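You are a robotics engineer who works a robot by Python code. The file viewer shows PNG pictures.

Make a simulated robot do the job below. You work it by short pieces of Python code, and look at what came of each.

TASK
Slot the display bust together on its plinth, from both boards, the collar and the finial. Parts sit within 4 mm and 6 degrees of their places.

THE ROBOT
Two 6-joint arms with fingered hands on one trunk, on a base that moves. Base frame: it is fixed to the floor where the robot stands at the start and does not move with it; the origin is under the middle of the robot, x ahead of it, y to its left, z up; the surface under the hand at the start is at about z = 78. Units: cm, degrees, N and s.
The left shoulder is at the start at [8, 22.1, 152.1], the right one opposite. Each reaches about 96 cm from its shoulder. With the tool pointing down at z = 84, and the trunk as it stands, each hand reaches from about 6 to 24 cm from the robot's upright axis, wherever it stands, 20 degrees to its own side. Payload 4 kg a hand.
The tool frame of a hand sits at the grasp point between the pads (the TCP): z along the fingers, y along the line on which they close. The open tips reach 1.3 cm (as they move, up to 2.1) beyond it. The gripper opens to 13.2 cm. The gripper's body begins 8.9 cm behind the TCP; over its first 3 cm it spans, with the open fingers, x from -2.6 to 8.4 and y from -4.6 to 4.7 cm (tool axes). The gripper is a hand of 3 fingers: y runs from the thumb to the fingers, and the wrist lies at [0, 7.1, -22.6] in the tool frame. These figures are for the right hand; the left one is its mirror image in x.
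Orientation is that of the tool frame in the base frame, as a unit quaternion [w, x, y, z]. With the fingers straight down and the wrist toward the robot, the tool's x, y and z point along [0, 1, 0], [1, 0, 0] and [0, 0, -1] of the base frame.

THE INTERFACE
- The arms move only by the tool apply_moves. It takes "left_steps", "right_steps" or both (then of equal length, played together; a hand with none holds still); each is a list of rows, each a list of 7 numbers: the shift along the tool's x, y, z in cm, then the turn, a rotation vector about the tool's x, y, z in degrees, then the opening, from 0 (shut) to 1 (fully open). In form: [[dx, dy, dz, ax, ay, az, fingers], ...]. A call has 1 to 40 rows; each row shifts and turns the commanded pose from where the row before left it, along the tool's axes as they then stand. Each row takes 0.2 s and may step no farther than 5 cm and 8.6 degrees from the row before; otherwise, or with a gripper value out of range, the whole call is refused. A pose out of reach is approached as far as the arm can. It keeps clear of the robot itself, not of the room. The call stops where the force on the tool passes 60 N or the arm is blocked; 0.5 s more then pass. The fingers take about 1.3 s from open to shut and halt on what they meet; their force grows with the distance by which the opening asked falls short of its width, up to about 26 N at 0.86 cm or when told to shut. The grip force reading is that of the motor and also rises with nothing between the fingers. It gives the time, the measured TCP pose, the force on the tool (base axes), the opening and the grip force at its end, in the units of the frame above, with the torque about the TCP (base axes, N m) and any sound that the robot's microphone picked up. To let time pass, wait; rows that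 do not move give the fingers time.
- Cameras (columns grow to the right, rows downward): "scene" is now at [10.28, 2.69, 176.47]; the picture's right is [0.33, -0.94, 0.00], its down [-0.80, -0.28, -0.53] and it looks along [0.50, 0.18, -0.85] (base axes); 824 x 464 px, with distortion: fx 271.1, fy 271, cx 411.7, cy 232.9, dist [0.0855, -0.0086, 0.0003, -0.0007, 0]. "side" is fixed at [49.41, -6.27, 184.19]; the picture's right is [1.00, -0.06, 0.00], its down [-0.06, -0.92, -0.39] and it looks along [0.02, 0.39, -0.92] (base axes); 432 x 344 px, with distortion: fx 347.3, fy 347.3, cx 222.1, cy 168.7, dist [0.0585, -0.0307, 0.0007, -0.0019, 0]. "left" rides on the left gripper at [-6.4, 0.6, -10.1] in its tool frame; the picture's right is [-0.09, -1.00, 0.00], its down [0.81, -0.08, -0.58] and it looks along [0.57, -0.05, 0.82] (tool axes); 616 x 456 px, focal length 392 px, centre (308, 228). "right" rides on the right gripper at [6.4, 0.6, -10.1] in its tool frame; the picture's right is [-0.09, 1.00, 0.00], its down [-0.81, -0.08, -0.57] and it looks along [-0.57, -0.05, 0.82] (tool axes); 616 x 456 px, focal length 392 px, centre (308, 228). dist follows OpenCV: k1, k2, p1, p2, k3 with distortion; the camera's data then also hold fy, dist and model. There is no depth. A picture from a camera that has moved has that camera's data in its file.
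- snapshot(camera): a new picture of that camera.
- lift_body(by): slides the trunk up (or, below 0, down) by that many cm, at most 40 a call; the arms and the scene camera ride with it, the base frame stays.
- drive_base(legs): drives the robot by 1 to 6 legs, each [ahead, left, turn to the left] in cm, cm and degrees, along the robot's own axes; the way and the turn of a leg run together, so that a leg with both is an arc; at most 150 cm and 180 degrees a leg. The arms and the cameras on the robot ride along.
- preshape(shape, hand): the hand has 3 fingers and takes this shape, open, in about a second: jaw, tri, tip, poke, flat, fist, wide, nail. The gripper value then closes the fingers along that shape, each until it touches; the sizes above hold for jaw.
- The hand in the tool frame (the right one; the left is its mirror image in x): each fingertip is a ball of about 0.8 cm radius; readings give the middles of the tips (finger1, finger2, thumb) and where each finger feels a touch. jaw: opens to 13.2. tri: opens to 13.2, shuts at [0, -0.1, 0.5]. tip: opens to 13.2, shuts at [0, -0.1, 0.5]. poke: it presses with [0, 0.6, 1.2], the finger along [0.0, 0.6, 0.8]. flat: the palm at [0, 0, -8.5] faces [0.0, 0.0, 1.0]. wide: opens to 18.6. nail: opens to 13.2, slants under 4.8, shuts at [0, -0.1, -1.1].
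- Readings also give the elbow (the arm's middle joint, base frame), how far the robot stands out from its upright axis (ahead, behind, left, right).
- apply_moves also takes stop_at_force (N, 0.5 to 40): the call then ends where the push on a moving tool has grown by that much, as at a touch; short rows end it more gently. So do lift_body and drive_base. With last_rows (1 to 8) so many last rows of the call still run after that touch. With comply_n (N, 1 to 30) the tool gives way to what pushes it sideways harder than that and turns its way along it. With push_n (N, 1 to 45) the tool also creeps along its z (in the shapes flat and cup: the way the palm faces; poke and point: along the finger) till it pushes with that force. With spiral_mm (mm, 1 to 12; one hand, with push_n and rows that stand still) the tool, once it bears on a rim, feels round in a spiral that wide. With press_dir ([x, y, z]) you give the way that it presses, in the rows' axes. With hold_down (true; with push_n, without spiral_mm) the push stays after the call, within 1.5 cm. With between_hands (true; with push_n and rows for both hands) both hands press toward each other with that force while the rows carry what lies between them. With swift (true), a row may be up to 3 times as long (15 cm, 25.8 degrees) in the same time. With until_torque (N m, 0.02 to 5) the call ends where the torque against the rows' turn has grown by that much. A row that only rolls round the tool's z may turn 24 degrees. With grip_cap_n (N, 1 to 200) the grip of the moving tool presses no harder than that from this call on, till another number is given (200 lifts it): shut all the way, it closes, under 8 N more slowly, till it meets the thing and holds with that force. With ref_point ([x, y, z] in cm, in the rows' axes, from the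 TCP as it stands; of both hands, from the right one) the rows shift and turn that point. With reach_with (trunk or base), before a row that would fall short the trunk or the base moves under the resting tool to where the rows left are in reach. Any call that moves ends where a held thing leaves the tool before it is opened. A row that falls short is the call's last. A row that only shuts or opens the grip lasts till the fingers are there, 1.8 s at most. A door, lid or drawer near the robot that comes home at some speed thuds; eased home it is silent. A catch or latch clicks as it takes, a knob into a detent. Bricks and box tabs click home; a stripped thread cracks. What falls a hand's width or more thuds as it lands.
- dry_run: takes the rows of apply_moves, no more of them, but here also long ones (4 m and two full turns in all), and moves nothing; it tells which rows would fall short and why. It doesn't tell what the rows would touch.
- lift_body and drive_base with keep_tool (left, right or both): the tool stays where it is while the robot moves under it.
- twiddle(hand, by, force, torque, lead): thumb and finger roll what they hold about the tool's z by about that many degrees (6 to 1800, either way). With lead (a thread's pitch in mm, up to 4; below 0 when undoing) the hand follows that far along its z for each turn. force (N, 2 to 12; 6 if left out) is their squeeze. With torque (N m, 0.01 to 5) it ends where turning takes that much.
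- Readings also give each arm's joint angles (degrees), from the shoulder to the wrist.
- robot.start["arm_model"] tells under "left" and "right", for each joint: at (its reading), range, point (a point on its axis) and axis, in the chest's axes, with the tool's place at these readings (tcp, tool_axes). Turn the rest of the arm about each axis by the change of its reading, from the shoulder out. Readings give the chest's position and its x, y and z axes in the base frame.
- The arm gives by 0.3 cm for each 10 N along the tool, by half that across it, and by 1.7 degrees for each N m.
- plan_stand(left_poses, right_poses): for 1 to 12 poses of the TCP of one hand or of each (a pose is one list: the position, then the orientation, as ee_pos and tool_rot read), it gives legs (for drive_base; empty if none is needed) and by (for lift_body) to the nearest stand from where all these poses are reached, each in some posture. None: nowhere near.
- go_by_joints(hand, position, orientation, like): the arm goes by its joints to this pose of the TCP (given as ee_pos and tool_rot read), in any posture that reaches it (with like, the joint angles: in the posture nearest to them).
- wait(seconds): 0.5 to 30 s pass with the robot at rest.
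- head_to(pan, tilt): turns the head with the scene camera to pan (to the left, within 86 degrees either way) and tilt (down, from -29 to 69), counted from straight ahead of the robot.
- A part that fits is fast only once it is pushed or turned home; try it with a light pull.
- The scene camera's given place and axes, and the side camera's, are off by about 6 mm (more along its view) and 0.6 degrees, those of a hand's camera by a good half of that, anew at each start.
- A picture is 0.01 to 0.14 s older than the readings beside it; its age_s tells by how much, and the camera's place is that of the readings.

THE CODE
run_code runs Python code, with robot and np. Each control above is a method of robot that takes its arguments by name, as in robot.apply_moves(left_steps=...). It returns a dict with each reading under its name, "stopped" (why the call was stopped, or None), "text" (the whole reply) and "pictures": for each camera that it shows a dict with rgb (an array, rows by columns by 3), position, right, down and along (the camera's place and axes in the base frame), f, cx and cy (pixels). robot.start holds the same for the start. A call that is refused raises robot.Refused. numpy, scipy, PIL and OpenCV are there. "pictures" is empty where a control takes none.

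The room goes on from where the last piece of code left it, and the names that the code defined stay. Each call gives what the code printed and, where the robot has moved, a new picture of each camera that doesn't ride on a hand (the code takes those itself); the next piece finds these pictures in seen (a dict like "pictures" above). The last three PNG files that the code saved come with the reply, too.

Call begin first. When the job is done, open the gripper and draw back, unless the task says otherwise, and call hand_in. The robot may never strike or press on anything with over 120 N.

Request:
begin()

```text
The code runs in /workdir/runs/start0.
time_s: 0.0
left_ee_pos: [22.37, 74.99, 100.26]
left_tool_rot: [0.0, 0.707, 0.707, -0.002]
left_ft_force: [-0.6, 0.5, 0.7]
left_moment: [-0.02, -0.02, 0.0]
left_width: 13.16
left_finger_force: 0.0
left_shape: jaw
left_fingertips: [[-1.22, 7.46, 0.49], [1.21, 7.43, 0.53], [-0.02, -7.47, 0.42]]
left_joint angles: [68.2, 30.7, 0.0, 67.6, -39.4, -110.3, -78.3]
left_elbow: [16.27, 42.92, 121.76]
right_ee_pos: [66.74, -14.15, 100.32]
right_tool_rot: [0.001, 0.708, 0.707, -0.001]
right_ft_force: [0.2, -0.2, -0.5]
right_moment: [0.0, -0.02, 0.03]
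right_width: 13.17
right_finger_force: 0.2
right_shape: jaw
right_fingertips: [[1.17, 7.38, 0.49], [-1.21, 7.37, 0.54], [-0.04, -7.51, 0.37]]
right_joint angles: [-6.8, 57.5, 0.0, 18.4, 4.9, -115.5, 7.3]
right_elbow: [41.26, -18.04, 134.93]
trunk travel left (down, up): [-77.4, 6.6]
robot x, y, heading: [0.12, 0.07, -0.0]
stands out: [79.6, 29.0, 79.6, 29.8]
chest position: [0.54, 0.25, 152.12]
chest axes: [[1.0, 0.0, -0.0028], [0.0, 1.0, -0.0016], [0.0028, 0.0016, 1.0]]
head pan, tilt: [19.5, 58.0]
at 0 s; pictures: scene, side
```

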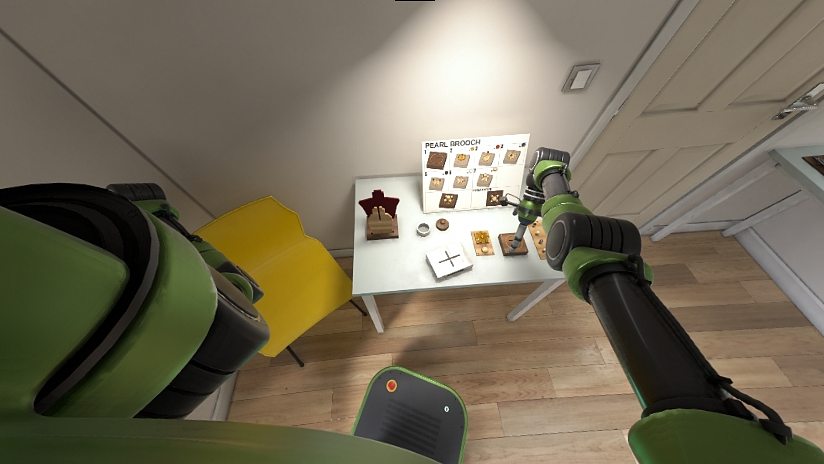

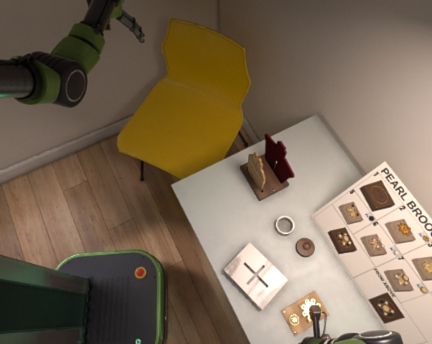

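```python
from PIL import Image
import cv2, json
print(robot.start.keys())
for k,v in robot.start.items():
    if k not in ('pictures','text'): print(k, v)
P=robot.start['pictures']
for c in P: print(c,{k:v for k,v in P[c].items() if k!='rgb'})
def crop(p,box,scale,name):
    im=Image.fromarray(p['rgb']).crop(box)
    im=im.resize((int(im.width*scale),int(im.height*scale)),Image.LANCZOS); im.save(name)
crop(P['scene'],(340,120,580,310),5,'a.png')
crop(P['side'],(190,110,400,344),5,'b.png')
r=robot.snapshot(camera='right')
print(r.keys())
Image.fromarray(r['pictures']['right']['rgb']).save('c.png')
```

```text
dict_keys(['stopped', 'text', 'time_s', 'left_ee_pos', 'left_tool_rot', 'left_ft_force', 'left_moment', 'left_width', 'left_finger_force', 'left_shape', 'left_fingertips', 'left_joint angles', 'left_elbow', 'right_ee_pos', 'right_tool_rot', 'right_ft_force', 'right_moment', 'right_width', 'right_finger_force', 'right_shape', 'right_fingertips', 'right_joint angles', 'right_elbow', 'trunk travel left (down, up)', 'robot x, y, heading', 'stands out', 'chest position', 'chest axes', 'head pan, tilt', 'pictures', 'arm_model'])
stopped None
time_s 0.0
left_ee_pos [22.37, 74.99, 100.26]
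left_tool_rot [0.0, 0.707, 0.707, -0.002]
left_ft_force [-0.6, 0.5, 0.7]
left_moment [-0.02, -0.02, 0.0]
left_width 13.16
left_finger_force 0.0
left_shape jaw
left_fingertips [[-1.22, 7.46, 0.49], [1.21, 7.43, 0.53], [-0.02, -7.47, 0.42]]
left_joint angles [68.2, 30.7, 0.0, 67.6, -39.4, -110.3, -78.3]
left_elbow [16.27, 42.92, 121.76]
right_ee_pos [66.74, -14.15, 100.32]
right_tool_rot [0.001, 0.708, 0.707, -0.001]
right_ft_force [0.2, -0.2, -0.5]
right_moment [0.0, -0.02, 0.03]
right_width 13.17
right_finger_force 0.2
right_shape jaw
right_fingertips [[1.17, 7.38, 0.49], [-1.21, 7.37, 0.54], [-0.04, -7.51, 0.37]]
right_joint angles [-6.8, 57.5, 0.0, 18.4, 4.9, -115.5, 7.3]
right_elbow [41.26, -18.04, 134.93]
trunk travel left (down, up) [-77.4, 6.6]
robot x, y, heading [0.12, 0.07, -0.0]
stands out [79.6, 29.0, 79.6, 29.8]
chest position [0.54, 0.25, 152.12]
chest axes [[1.0, 0.0, -0.0028], [0.0, 1.0, -0.0016], [0.0028, 0.0016, 1.0]]
head pan, tilt [19.5, 58.0]
arm_model {'left': {'at': [68.16, 30.72, 0.0, 67.62, -39.43, -110.3, -78.33], 'range': [[-107.0, 107.0], [-66.0, 124.0], [0.0, 0.0], [2.0, 147.0], [-164.0, 164.0], [-115.0, 115.0], [-172.0, 172.0]], 'point': [[7.54, 21.82, 10.43], [7.57, 21.83, 0.07], [9.74, 27.18, -9.59], [16.0, 42.69, -30.17], [20.24, 53.26, -32.31], [28.79, 74.61, -28.87], [24.31, 74.62, -34.26]], 'axis': [[-0.0028, -0.0016, 1.0], [0.9282, -0.372, 0.002], [0.0, 0.0, 0.0], [0.9282, -0.372, 0.002], [-0.3677, -0.9182, -0.1476], [0.7531, -0.2008, -0.6266], [0.6393, -0.0018, 0.7689]], 'slides': [False, False, False, False, False, False, False], 'tcp': [21.82, 74.66, -51.47], 'tool_axes': [[0.0, 1.0, 0.0023], [1.0, 0.0, 0.0045], [0.0045, 0.0023, -1.0]]}, 'right': {'at': [-6.8, 57.45, 0.0, 18.37, 4.86, -115.47, 7.3], 'range': [[-107.0, 107.0], [-66.0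, 124.0], [0.0, 0.0], [2.0, 147.0], [-164.0, 164.0], [-115.0, 115.0], [-172.0, 172.0]], 'point': [[7.54, -22.35, 10.36], [7.57, -22.33, 0.0], [17.01, -21.2, -6.03], [41.04, -18.32, -16.88], [50.67, -17.16, -23.21], [73.07, -14.48, -28.84], [68.59, -14.47, -34.22]], 'axis': [[0.0028, 0.0016, -1.0], [0.1184, -0.993, -0.0013], [0.0, 0.0, 0.0], [0.1184, -0.993, -0.0013], [0.9634, 0.1152, -0.242], [0.0976, -0.9917, -0.0835], [-0.6397, 0.0017, -0.7686]], 'slides': [False, False, False, False, False, False, False], 'tcp': [66.09, -14.43, -51.43], 'tool_axes': [[0.0, 1.0, 0.0022], [1.0, 0.0, 0.004], [0.004, 0.0022, -1.0]]}}
scene {'position': array([ 10.28,   2.69, 176.47]), 'right': array([ 3.334e-01, -9.428e-01,  6.000e-04]), 'down': array([-0.8013, -0.2837, -0.5266]), 'along': array([ 0.4967,  0.1751, -0.8501]), 'f': 271.1, 'cx': 411.7, 'cy': 232.9, 'fy': 271.0, 'dist': array([ 0.0855, -0.0086,  0.0003, -0.0007,  0.    ]), 'model': 'radial', 'age_s': 0.044}
right {'position': array([ 67.27,  -7.7 , 110.26]), 'right': array([ 9.958e-01, -9.170e-02, -6.000e-04]), 'down': array([-0.0747, -0.8142,  0.5757]), 'along': array([-0.0534, -0.5732, -0.8177]), 'f': 391.6, 'cx': 308.0, 'cy': 228.0, 'age_s': 0.019}
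left {'position': array([ 22.92,  68.43, 110.41]), 'right': array([-0.9957, -0.093 ,  0.0013]), 'down': array([-0.0753,  0.8144,  0.5754]), 'along': array([-0.0546,  0.5727, -0.8179]), 'f': 391.6, 'cx': 308.0, 'cy': 228.0, 'age_s': 0.018}
side {'position': array([ 49.41,  -6.27, 184.19]), 'right': array([ 0.9981, -0.062 ,  0.    ]), 'down': array([-0.0571, -0.9196, -0.3886]), 'along': array([ 0.0241,  0.3879, -0.9214]), 'f': 347.3, 'cx': 222.1, 'cy': 168.7, 'fy': 347.3, 'dist': array([ 0.0585, -0.0307,  0.0007, -0.0019,  0.    ]), 'model': 'radial', 'age_s': 0.03}
dict_keys(['stopped', 'text', 'taken', 'pictures'])
at 0 s; pictures: a.png, b.png, c.png
```

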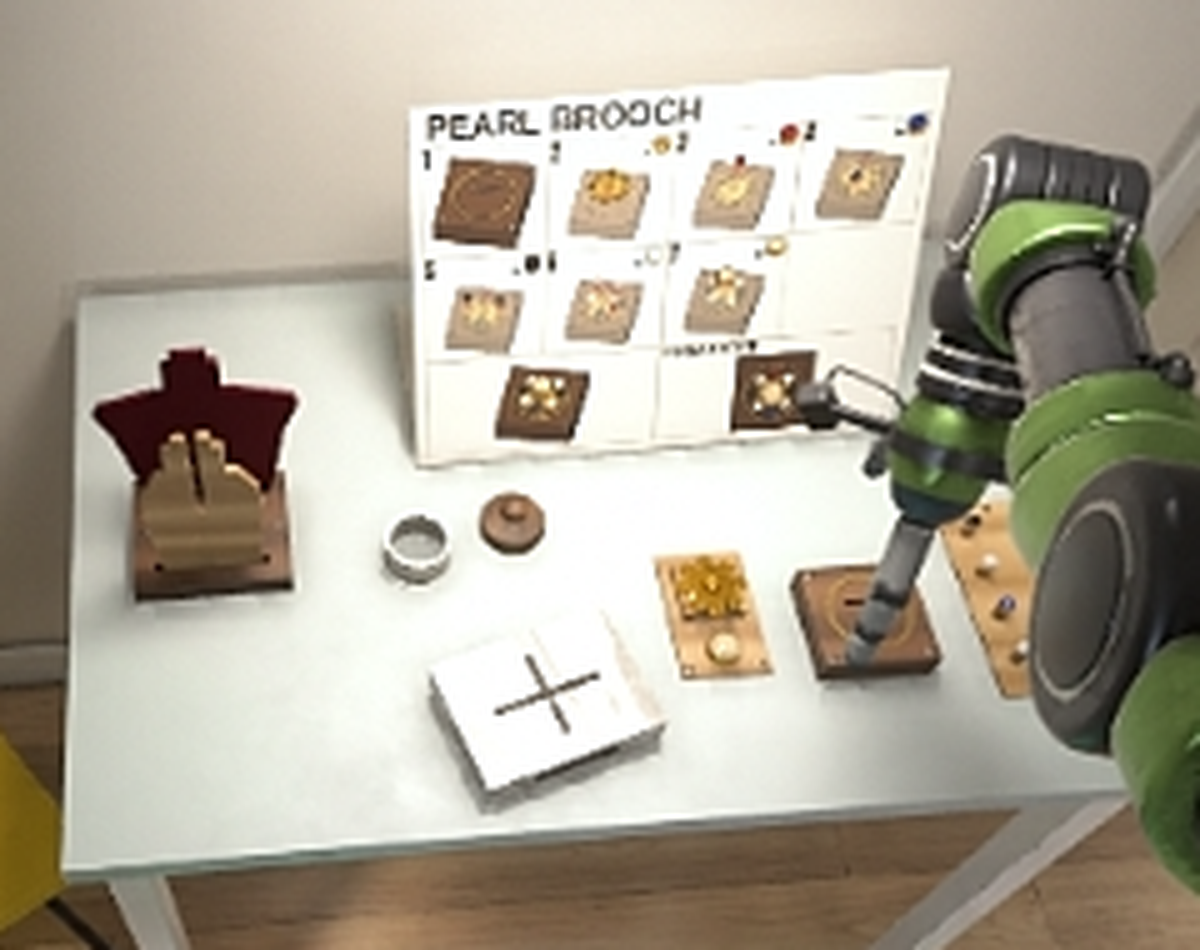

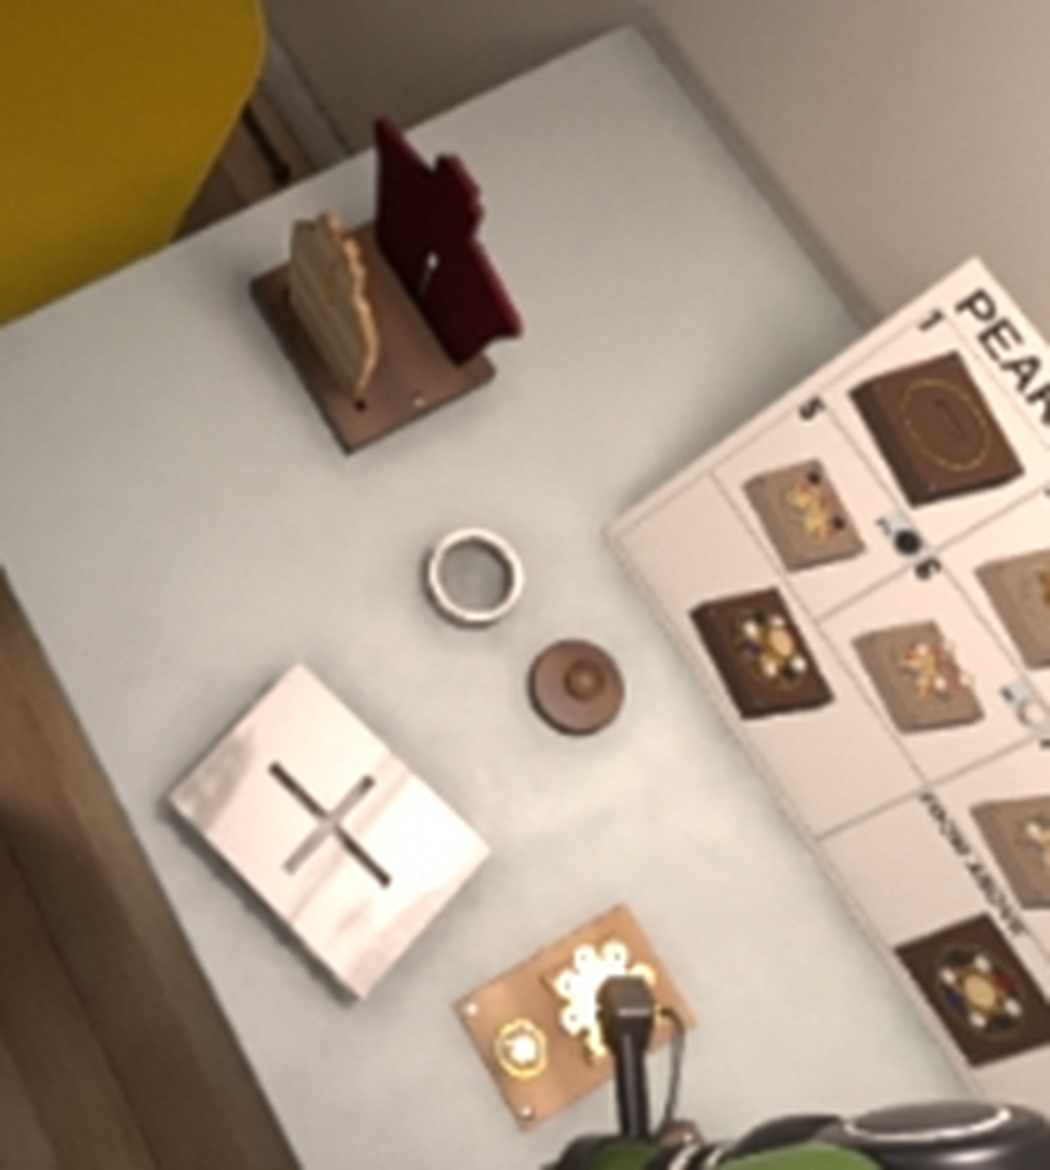

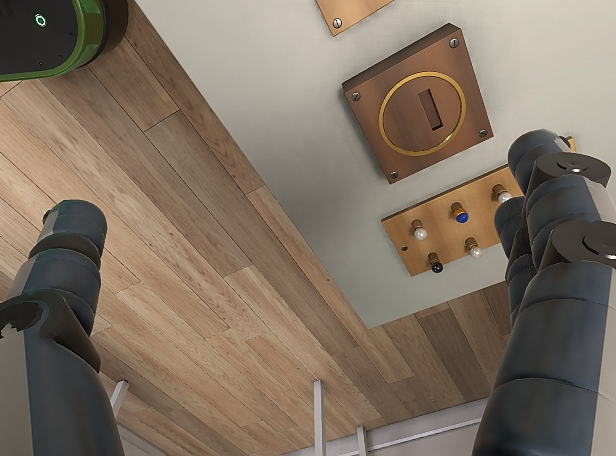

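```python
from scipy.spatial.transform import Rotation as Rot
np.set_printoptions(precision=2,suppress=True)
def ray(p,u,v):
    fy=p.get('fy',p['f'])
    if 'dist' in p:
        K=np.array([[p['f'],0,p['cx']],[0,fy,p['cy']],[0,0,1]])
        x,y=cv2.undistortPoints(np.array([[[u,v]]],float),K,np.array(p['dist'],float))[0,0]
    else: x,y=(u-p['cx'])/p['f'],(v-p['cy'])/fy
    d=np.array(p['along'])+x*np.array(p['right'])+y*np.array(p['down'])
    return np.array(p['position'],float),d/np.linalg.norm(d)
def atz(p,u,v,z):
    o,d=ray(p,u,v); return o+d*(z-o[2])/d[2]
def proj(p,X):
    X=np.atleast_2d(X)-p['position']
    x=X@p['right']/(X@p['along']); y=X@p['down']/(X@p['along'])
    if 'dist' in p:
        k1,k2,p1,p2,k3=p['dist']; r2=x*x+y*y
        s=1+k1*r2+k2*r2**2+k3*r2**3
        x,y=x*s+2*p1*x*y+p2*(r2+2*x*x), y*s+p1*(r2+2*y*y)+2*p2*x*y
    return np.stack([p['cx']+p['f']*x,p['cy']+p.get('fy',p['f'])*y],-1)
def tri(obs):
    A=np.zeros((3,3));b=np.zeros(3)
    for p,u,v in obs:
        o,d=ray(p,u,v);M=np.eye(3)-np.outer(d,d);A+=M;b+=M@o
    X=np.linalg.solve(A,b)
    return X,[float(np.linalg.norm(proj(p,X)[0]-[u,v]).round(1)) for p,u,v in obs]
S=P['scene'];D=P['side']
def sc(u,v): return (S,340+u/5-.5,120+v/5-.5)
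def sd(u,v): return (D,190+u/5-.5,110+v/5-.5)
for n,a,b in [('cross',(547,692),(331,821)),('ring',(416,543),(474,575)),('finial',(513,508),(583,678)),('redL',(95,412),(381,120)),('redR',(297,395),(520,332)),('redtop',(187,352),(462,180)),('woodtop',(190,435),(345,232)),('rackFL',(135,592),(251,286)),('rackFR',(293,582),(348,448)),('tableFL',(65,870),None),('tableBL',(78,297),(635,25)),('cardBL',(418,466),(607,535)),('cardTL',(410,108),(975,256)),('pl1',(430,670),(300,662)),('pl2',(487,790),(168,800)),('pl3',(665,722),(360,1000)),('pl4',(603,610),(492,852))]:
    if b: print(n,*tri([sc(*a),sd(*b)]))
    else: print(n,atz(*sc(*a),78))
print('tableFR',atz(*sc(1110,785),78), atz(*sc(948,70),105))
```

```text
cross [59.66  4.47 81.63] [0.8, 1.2]
ring [69.83 18.36 80.76] [1.2, 1.6]
finial [75.06 11.59 82.1 ] [1.0, 1.6]
redL [65.64 43.65 92.43] [1.6, 2.0]
redR [71.77 29.13 93.47] [1.6, 2.1]
redtop [68.49 36.19 99.19] [2.1, 2.7]
woodtop [61.79 33.33 98.91] [1.5, 1.9]
rackFL [58.01 38.7  79.86] [1.6, 2.0]
rackFR [63.13 26.91 80.22] [1.0, 1.4]
tableFL [35.42 34.9  78.  ]
tableBL [86.8  57.72 78.6 ] [1.8, 2.3]
cardBL [78.8  20.96 78.78] [1.4, 2.0]
cardTL [ 91.46  26.92 105.91] [1.4, 2.2]
pl1 [58.82 13.66 80.85] [1.0, 1.3]
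pl2 [50.56  6.41 81.  ] [1.3, 1.8]
pl3 [60.33 -4.76 81.41] [1.1, 1.6]
pl4 [68.59  2.25 81.15] [0.6, 0.9]
tableFR [ 68.45 -37.19  78.  ] [110.21 -10.49 105.  ]
at 0 s; pictures: none, as the robot has not moved
```

```python
from scipy.optimize import least_squares
AM=robot.start['arm_model']
def q2R(q): return Rot.from_quat([q[1],q[2],q[3],q[0]]).as_matrix()
def R2q(R):
    q=Rot.from_matrix(R).as_quat(); return [float(q[3]),float(q[0]),float(q[1]),float(q[2])]
def fk(hand,q,pts=False):
    m=AM[hand]; R=np.eye(3); t=np.zeros(3); pp=[]
    for i in range(7):
        a=np.array(m['axis'][i]); p=np.array(m['point'][i])
        pp.append(R@p+t)
        if np.linalg.norm(a)<.5: continue
        Ri=Rot.from_rotvec(a/np.linalg.norm(a)*np.radians(q[i]-m['at'][i])).as_matrix()
        ti=p-Ri@p
        t=R@ti+t; R=R@Ri
    T=Rot.from_matrix(np.array(m['tool_axes']).T).as_matrix()
    if pts: return R@np.array(m['tcp'])+t, R@T, np.array(pp)
    return R@np.array(m['tcp'])+t, R@T
IDX=[0,1,3,4,5,6]
def ik(hand,pos,R,chest,head=0,seeds=None,n=12):
    Rz=Rot.from_euler('z',head,degrees=True).as_matrix()
    p=Rz.T@(np.array(pos)-chest); Rr=Rz.T@R
    rg=np.array(AM[hand]['range'])[IDX]
    def full(x):
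        q=np.zeros(7);q[IDX]=x;return q
    def f(x):
        a,b=fk(hand,full(x)); return np.r_[a-p,Rot.from_matrix(b@Rr.T).as_rotvec()*30]
    sols=[]; rs=np.random.RandomState(0)
    if seeds is None: seeds=[full(rg[:,0]+(rg[:,1]-rg[:,0])*(0.15+0.7*rs.rand(6))) for _ in range(n)]
    for s in seeds:
        x0=np.clip(np.array(s)[IDX],rg[:,0]+.1,rg[:,1]-.1)
        r=least_squares(f,x0,bounds=(rg[:,0],rg[:,1]),max_nfev=40)
        if r.cost<0.01:
            q=full(r.x)
            if not any(np.abs(q-o).max()<2 for o in sols): sols.append(q)
    return sols
def down(yaw):
    # tool y points along the heading 'yaw'
    c,s=np.cos(np.radians(yaw)),np.sin(np.radians(yaw))
    y=np.array([c,s,0]);z=np.array([0,0,-1.]);return np.stack([np.cross(y,z),y,z],1)
import time
t0=time.time()
ch=np.array([0.54,0.25,152.12])
for hand,pos in [('left',(62,33,97)),('left',(60,4.5,98)),('right',(60,4.5,98))]:
    for yaw in [23,203,131,-49,41,221]:
        print(hand,pos,yaw,[s.round(0) for s in ik(hand,pos,down(yaw),ch,n=5)])
print(time.time()-t0)
```

```text
left (62, 33, 97) 23 []
left (62, 33, 97) 203 []
left (62, 33, 97) 131 [array([ 18.,  22.,   0.,  76.,  37., -82., 113.]), array([  18.,   22.,    0.,   76., -143.,   82.,  -67.])]
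left (62, 33, 97) -49 [array([  5.,  35.,   0.,  55., 146., 112., 119.]), array([   5.,   35.,    0.,   54.,  -34., -112.,  -61.])]
left (62, 33, 97) 41 []
left (62, 33, 97) 221 [array([  7.,  17.,   0.,  83., 157.,  67.,  37.])]
left (60, 4.5, 98) 23 []
left (60, 4.5, 98) 203 [array([-24.,  18.,   0.,  83., 151.,  74.,  49.])]
left (60, 4.5, 98) 131 [array([-15.,  17.,   0.,  85.,  23., -69., 144.]), array([ -15.,   17.,    0.,   85., -157.,   69.,  -36.])]
left (60, 4.5, 98) -49 []
left (60, 4.5, 98) 41 [array([ -13.,   34.,    0.,   57.,   35., -114.,   62.]), array([ -13.,   34.,    0.,   57., -145.,  114., -118.])]
left (60, 4.5, 98) 221 [array([-26.,  21.,   0.,  78., 144.,  83.,  66.])]
right (60, 4.5, 98) 23 []
right (60, 4.5, 98) 203 []
right (60, 4.5, 98) 131 [array([-34.,  31.,   0.,  63., 140.,  89.,  82.])]
right (60, 4.5, 98) -49 [array([ -21.,   38.,    0.,   50.,   38., -102.,   73.]), array([ -21.,   38.,    0.,   50., -142.,  102., -107.])]
right (60, 4.5, 98) 41 []
right (60, 4.5, 98) 221 [array([-25.,  21.,   0.,  78.,  11., -61., 162.])]
5.069816827774048
at 0 s; pictures: none, as the robot has not moved
```

```python
ST=dict(robot.start)
def upd(r):
    for k,v in r.items():
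        if k not in('pictures',): ST[k]=v
    return r
def pose(h): return np.array(ST[h+'_ee_pos'],float), q2R(ST[h+'_tool_rot'])
def chest(): return np.array(ST['chest position'],float), ST['robot x, y, heading'][2]
def ik(hand,pos,R,ch=None,head=None):
    if ch is None: ch,head=chest()
    Rz=Rot.from_euler('z',head,degrees=True).as_matrix()
    p=Rz.T@(np.array(pos,float)-ch); Rr=Rz.T@R
    m=AM[hand]; T=Rot.from_matrix(np.array(m['tool_axes']).T).as_matrix()
    wl=T.T@(np.array(m['point'][5])-np.array(m['tcp'])); w=p+Rr@wl
    def f(x): return fk(hand,[x[0],x[1],0,x[2],0,0,0],True)[2][5]-w
    r=least_squares(f,[0,20,70],bounds=([-107,-66,2],[107,124,147]))
    if r.cost>.01: return None
    x=r.x; best=None
    for s in [(0,-70,0),(0,-70,120),(0,-70,-120)]:
        g=lambda y: Rot.from_matrix(fk(hand,[x[0],x[1],0,x[2],*y])[1]@Rr.T).as_rotvec()
        r2=least_squares(g,s)
        if r2.cost<1e-6: best=r2.x;break
    if best is None: return None
    y=(best+180)%360-180
    if y[1]>0: y=(np.array([y[0]+180,-y[1],y[2]+180])+180)%360-180
    return np.r_[x[:2],0,x[2],y]
def rows_to(p0,R0,p1,R1,g,step=3.,astep=6.,nmin=1):
    rv=Rot.from_matrix(R0.T@R1).as_rotvec()
    n=int(max(nmin,np.ceil(np.linalg.norm(p1-p0)/step),np.ceil(np.degrees(np.linalg.norm(rv))/astep)))
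    rows=[];R=R0
    for i in range(n):
        d=R.T@((p1-p0)/n); rows.append([*map(float,d),*map(float,np.degrees(rv)/n),float(g)])
        R=R@Rot.from_rotvec(rv/n).as_matrix()
    return rows
GR={'left':1.,'right':1.}
def show(h,r=None):
    p,R=pose(h)
    print(h,'t',ST['time_s'],'pos',p,'yaw %.1f'%np.degrees(np.arctan2(R[1,1],R[0,1])),'z',R[:,2].round(3),'F',ST[h+'_ft_force'],'M',ST[h+'_moment'],'w',ST[h+'_width'],'gf',ST[h+'_finger_force'],'q',ST[h+'_joint angles'],'stop',ST['stopped'])
def mv(h,rows,**k):
    r=upd(robot.apply_moves(**{h+'_steps':rows},**k)); GR[h]=rows[-1][6]; return r
def goto(h,p1,R1=None,g=None,step=3.,astep=6.,verbose=True,**k):
    p0,R0=pose(h)
    if R1 is None:R1=R0
    if g is None:g=GR[h]
    rows=rows_to(p0,R0,np.array(p1,float),R1,g,step,astep)
    for i in range(0,len(rows),40):
        r=mv(h,rows[i:i+40],**k)
        if r['stopped']: break
    if verbose: show(h)
    return r
def dry(h,p1,R1):
    p0,R0=pose(h); r=robot.dry_run(**{h+'_steps':rows_to(p0,R0,np.array(p1,float),R1,GR[h],4.5,8)}); print(r['text'])
def snap(c,name=None,scale=2):
    p=robot.snapshot(camera=c)['pictures'][c]
    if name:
        im=Image.fromarray(p['rgb']); im.resize((int(im.width*scale),int(im.height*scale)),Image.BICUBIC).save(name)
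    return p
def camT(h):
    s=-1 if h=='left' else 1
    pc=robot.start['pictures'][h]; p=np.array(robot.start[h+'_ee_pos']);R=q2R(robot.start[h+'_tool_rot'])
    C=np.stack([pc['right'],pc['down'],pc['along']],1)
    return R.T@(pc['position']-p), Rot.from_matrix(R.T@C).as_matrix()
CT={h:camT(h) for h in('left','right')}
print(CT)
def look(h,target,heading,pitch,dist,roll=0):
    # camera looks at target with given heading, pitch (down), from dist
    a=np.array([np.cos(np.radians(heading))*np.cos(np.radians(pitch)),np.sin(np.radians(heading))*np.cos(np.radians(pitch)),-np.sin(np.radians(pitch))])
    r=np.array([np.sin(np.radians(heading)),-np.cos(np.radians(heading)),0]); d=np.cross(a,r)
    C=np.stack([r,d,a],1)@Rot.from_euler('z',roll,degrees=True).as_matrix()
    R=C@CT[h][1].T; p=np.array(target)-a*dist-R@CT[h][0]
    return p,R
for yaw in [0,-30,-67,-100,-157]:
    print(yaw,ik('left',(48,32,110),down(yaw)))
for hd,pt in [(23,55),(23,30),(0,30),(-30,30)]:
  for roll in (0,180):
    p,R=look('left',(63,34,90),hd,pt,28,roll); print(hd,pt,roll,p,R[:,2],ik('left',p,R))
```

```text
{'left': (array([ -6.59,   0.52, -10.13]), array([[-0.09,  0.81,  0.58],
       [-1.  , -0.08, -0.05],
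       [ 0.  , -0.58,  0.82]])), 'right': (array([ 6.42,  0.52, -9.96]), array([[-0.09, -0.82, -0.57],
       [ 1.  , -0.07, -0.05],
       [ 0.  , -0.57,  0.82]]))}
0 [  11.9    20.26    0.    100.24  -21.31 -158.73  -29.18]
-30 [   7.87   18.14    0.    103.46  -45.68 -146.62  -71.35]
-67 [   4.53   13.14    0.    110.71  -49.4  -126.72 -101.37]
-100 [   4.32    7.66    0.    118.12  -41.04 -108.76 -124.05]
-157 [  12.06    1.17    0.    126.08   -6.97  -87.97 -171.29]
23 55 0 [ 54.91  30.65 103.29] [ 0.87  0.37 -0.34] [ 15.48 -19.06   0.   108.61  60.31 -38.81  32.94]
23 55 180 [ 54.29  30.22 102.77] [-0.01 -0.   -1.  ] [   1.61   17.4     0.     91.77  -42.93 -115.15  -91.01]
23 30 0 [50.5  28.77 98.35] [0.92 0.39 0.09] [ 12.99 -20.47   0.    83.56 128.76 -39.71 -53.29]
23 30 180 [50.14 28.46 97.56] [ 0.38  0.17 -0.91] [ -6.63  -3.59   0.   105.18 -48.37 -97.38 -65.07]
0 30 0 [49.45 34.08 98.35] [ 1.   -0.    0.09] [ 45.49 -10.12   0.    75.38  92.43 -86.04 -32.15]
0 30 180 [48.99 33.92 97.56] [ 0.42  0.   -0.91] [  8.7  -10.59   0.   112.   -37.54 -71.17 -92.29]
-30 30 0 [51.3  40.84 98.35] [ 0.86 -0.5   0.09] [  53.1    25.88    0.     27.8    69.5  -116.45  -48.28]
-30 30 180 [50.83 40.94 97.56] [ 0.36 -0.21 -0.91] [  30.19   -4.41    0.    105.99    0.42  -53.82 -146.45]
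at 0 s; pictures: none, as the robot has not moved
```

```python
p,R=look('left',(63,34,90),23,30,30,180)
def pathq(h,p1,R1,n=6,p0=None,R0=None):
    if p0 is None: p0,R0=pose(h)
    rv=Rot.from_matrix(R0.T@R1).as_rotvec()
    for s in np.linspace(0,1,n+1):
        q=ik(h,p0+(np.array(p1)-p0)*s,R0@Rot.from_rotvec(rv*s).as_matrix()); print('%.2f'%s,None if q is None else q.round(0))
pathq('left',p,R)
dry('left',p,R)
```

```text
0.00 [  68.   31.    0.   66.  -40. -110.  -78.]
0.17 [  60.   17.    0.   88.  -40. -110.  -83.]
0.33 [  50.    7.    0.  101.  -40. -108.  -83.]
0.50 [  37.   -2.    0.  110.  -41. -105.  -80.]
0.67 [  22.   -7.    0.  113.  -42. -103.  -75.]
0.83 [   6.   -8.    0.  113.  -45. -102.  -69.]
1.00 [  -8.   -6.    0.  109.  -49. -100.  -65.]
every row is in reach
left fingertips at the last pose, as now bent (base frame): [[49.9, 20.4, 97.3], [52.0, 21.0, 98.3], [46.3, 34.9, 98.5]]
at 0 s; pictures: scene, side
```

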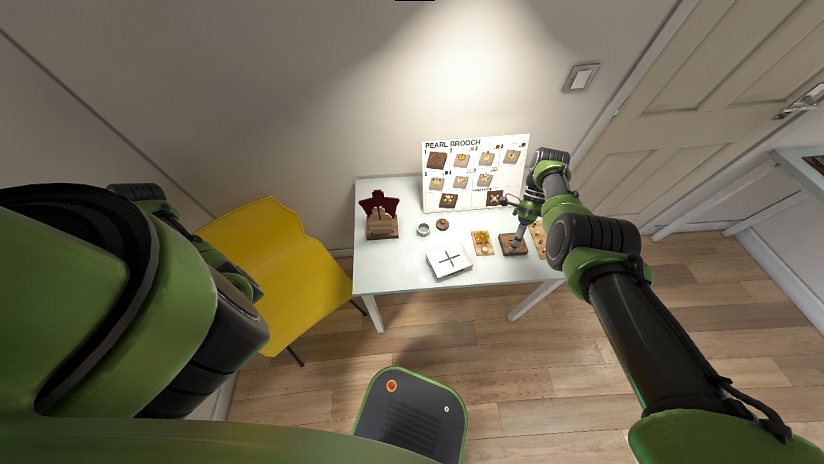

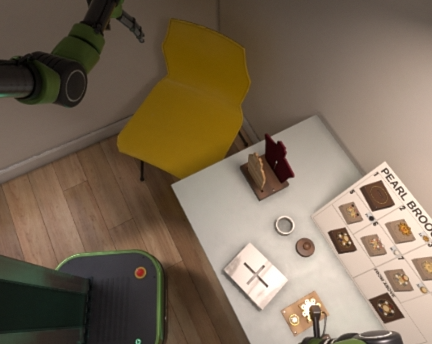

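```python
goto('left',p,R)
V={}
def snapL(key,name,h='left',flip=True):
    pc=snap(h); V[key]=pc
    im=Image.fromarray(pc['rgb']).resize((1232,912),Image.BICUBIC)
    if flip: im=im.rotate(180)
    im.save(name); return pc
def F(key,u,v): # coordinates in flipped 2x picture -> obs
    return (V[key],(1232-u)/2-.5,(912-v)/2-.5)
def N(key,u,v): return (V[key],u/2-.5,v/2-.5)
snapL('r1','a.png');
```

```text
left t 5.0 pos [48.58 27.51 98.45] yaw -71.7 z [ 0.39  0.17 -0.91] F [0.6, -0.5, -0.3] M [0.02, 0.01, 0.03] w 13.16 gf 0.0 q [-8.8, -5.9, 0.0, 109.6, -49.2, -100.0, -65.0] stop None
at 5 s; pictures: scene, side, a.png
```

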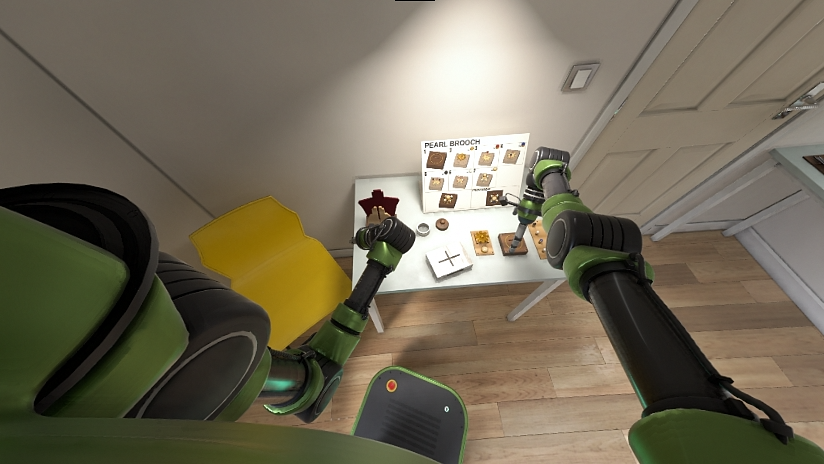

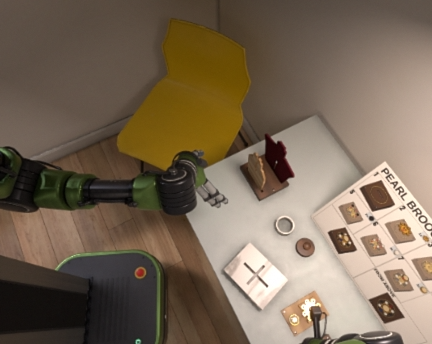

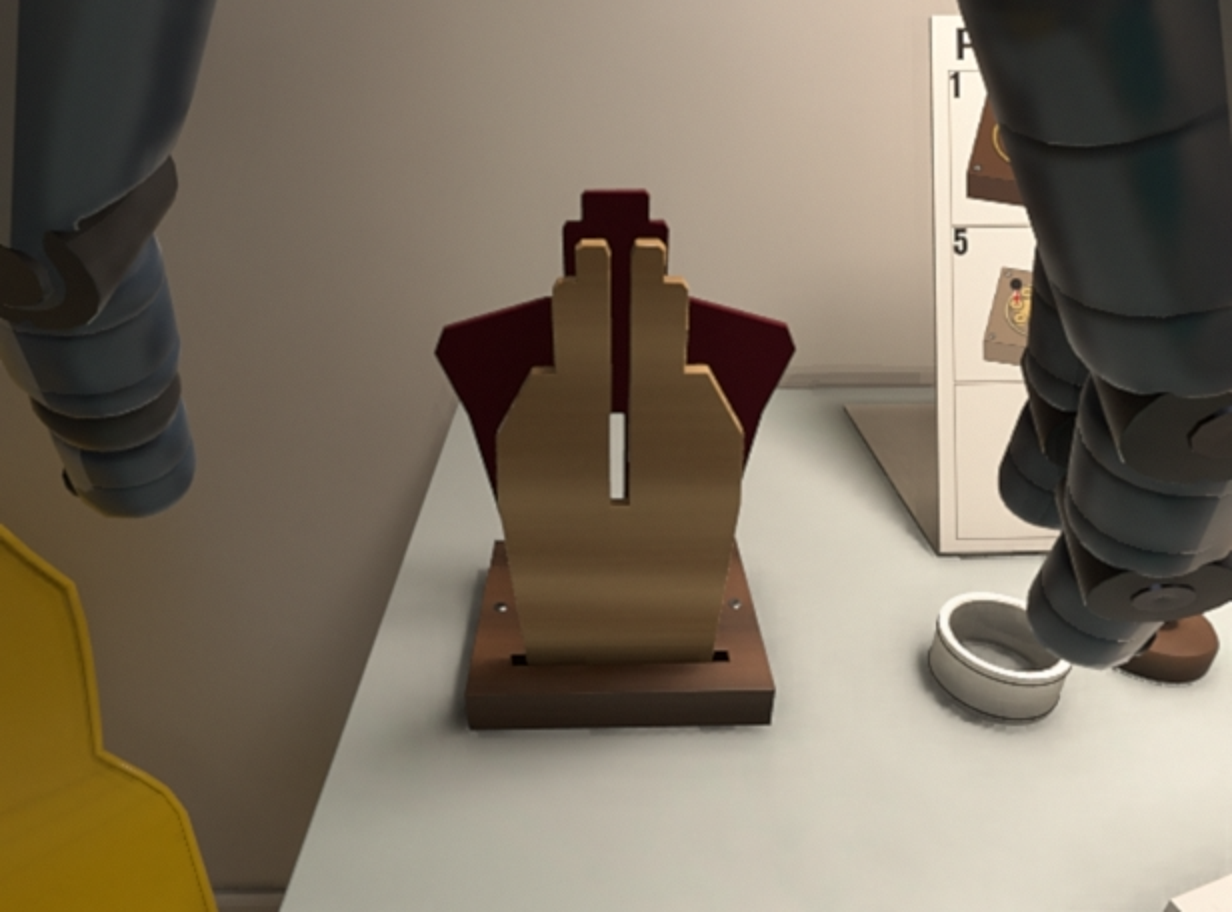

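```python
for a in [((63,34,90),60,30,30),((63,34,90),-15,30,30),((65,35,92),23,60,30),((59.7,4.5,81),10,55,28),((59.7,4.5,81),41,40,28)]:
    p,R=look('left',*a,180); print(a,p,ik('left',p,R))
p,R=look('left',(63,34,90),-15,35,30,180)
pathq('left',p,R,2)
goto('left',p,R); snapL('r2','a.png');
```

```text
((63, 34, 90), 60, 30, 30) [55.2  20.33 98.56] [ -15.82   18.92    0.     78.78  -41.2  -128.08  -27.65]
((63, 34, 90), -15, 30, 30) [47.78 38.   98.56] [  23.02  -11.15    0.    114.37  -18.68  -58.95 -121.05]
((65, 35, 92), 23, 60, 30) [ 56.42  31.28 107.28] [   3.87   25.54    0.     87.29  -44.09 -120.19  -98.72]
((59.7, 4.5, 81), 10, 55, 28) [50.36  2.78 93.77] [ -31.24   19.17    0.     74.41  -34.92 -115.4   -63.42]
((59.7, 4.5, 81), 41, 40, 28) [50.33 -3.75 90.88] [ -39.79   28.94    0.     52.87  -23.55 -118.96  -13.76]
0.00 [ -8.  -6.   0. 109. -49. -99. -65.]
0.50 [  5.  -9.   0. 114. -40. -80. -90.]
1.00 [  20.   -7.    0.  114.  -22.  -67. -122.]
left t 7.9 pos [48.52 37.8  99.96] yaw -109.9 z [ 0.32 -0.08 -0.94] F [0.1, 0.0, -0.5] M [0.0, 0.01, 0.02] w 13.16 gf 0.1 q [19.8, -7.9, 0.0, 115.6, -22.3, -67.4, -121.7] stop None
at 8 s; pictures: scene, side, a.png
```

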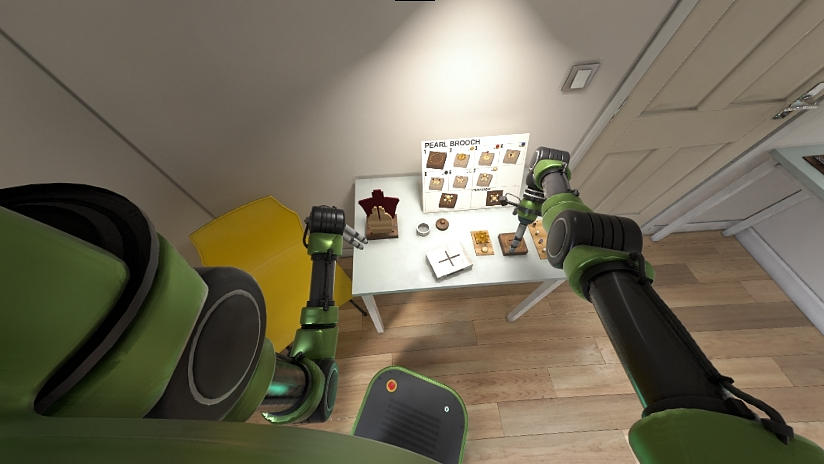

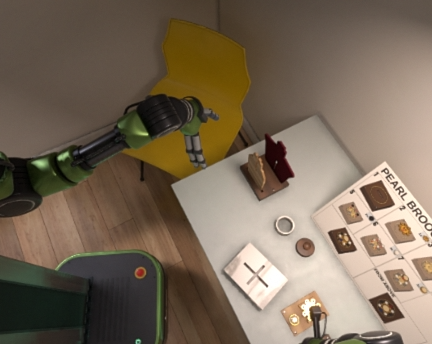

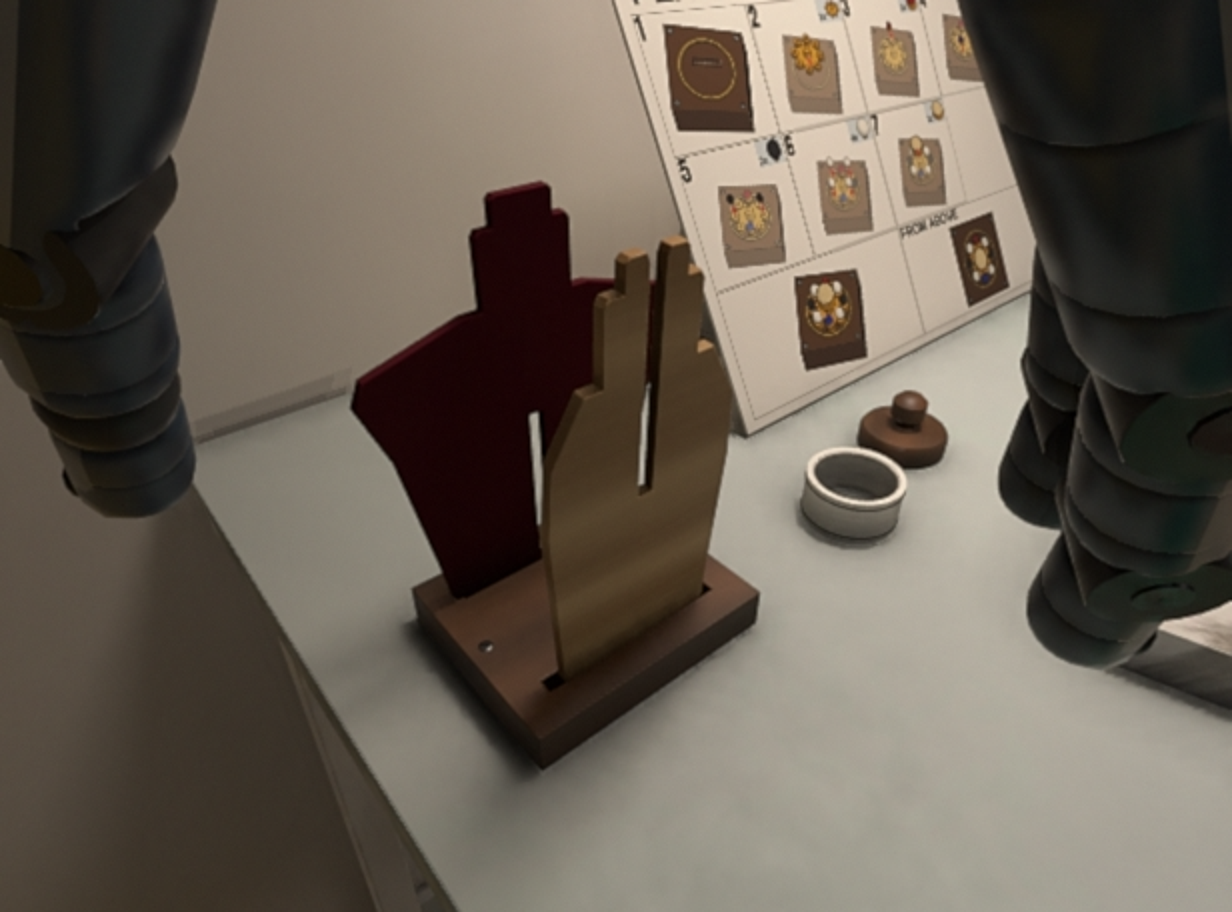

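```python
p,R=look('left',(63,34,90),23,30,30,180); goto('left',p,R)
p,R=look('left',(63,34,88),55,15,30,180); print(p,ik('left',p,R))
p,R=look('left',(63,34,90),48,22,30,180); print(p,ik('left',p,R))
goto('left',p,R); snapL('r3','a.png')
p,R=look('left',(59.7,4.5,81),-10,55,28,180); print(p,ik('left',p,R))
goto('left',p,R); snapL('p1','b.png')
p,R=look('left',(59.7,4.5,81),30,38,28,180); print(p,ik('left',p,R))
goto('left',p,R); snapL('p2','c.png');
```

```text
left t 9.8 pos [48.62 27.93 98.58] yaw -71.8 z [ 0.39  0.17 -0.91] F [-0.1, 0.9, -0.1] M [0.02, 0.03, -0.03] w 13.16 gf 0.0 q [-7.9, -5.9, 0.0, 109.9, -48.9, -99.6, -66.0] stop None
[53.07 19.69 92.2 ] [ -23.52   13.49    0.     70.32  -47.13 -117.44  -11.37]
[51.83 21.48 96.29] [ -19.7     7.38    0.     88.02  -49.67 -118.33  -31.02]
left t 11.9 pos [51.14 22.94 97.09] yaw -51.4 z [ 0.38  0.35 -0.86] F [-0.4, -0.7, -0.5] M [0.02, 0.03, 0.01] w 13.16 gf 0.0 q [-18.1, 4.0, 0.0, 94.2, -51.0, -115.4, -38.4] stop None
[50.33  6.07 93.77] [ -29.15   12.64    0.     83.58  -39.87 -103.94  -83.62]
left t 14.6 pos [50.54  6.02 93.69] yaw -105.4 z [-0.01  0.   -1.  ] F [0.2, 0.7, -0.2] M [-0.01, -0.03, -0.01] w 13.16 gf 0.0 q [-29.6, 12.8, 0.0, 83.5, -40.0, -104.1, -83.3] stop None
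[48.64 -1.98 90.44] [ -41.48   20.59    0.     64.83  -31.6  -117.51  -24.49]
left t 16.3 pos [48.95 -0.07 90.96] yaw -74.5 z [ 0.21  0.1  -0.97] F [-1.0, -0.1, -0.3] M [-0.03, 0.0, -0.02] w 13.16 gf 0.0 q [-39.5, 17.5, 0.0, 71.1, -35.8, -115.6, -38.4] stop None
at 16 s; pictures: scene, side, a.png, b.png, c.png
```

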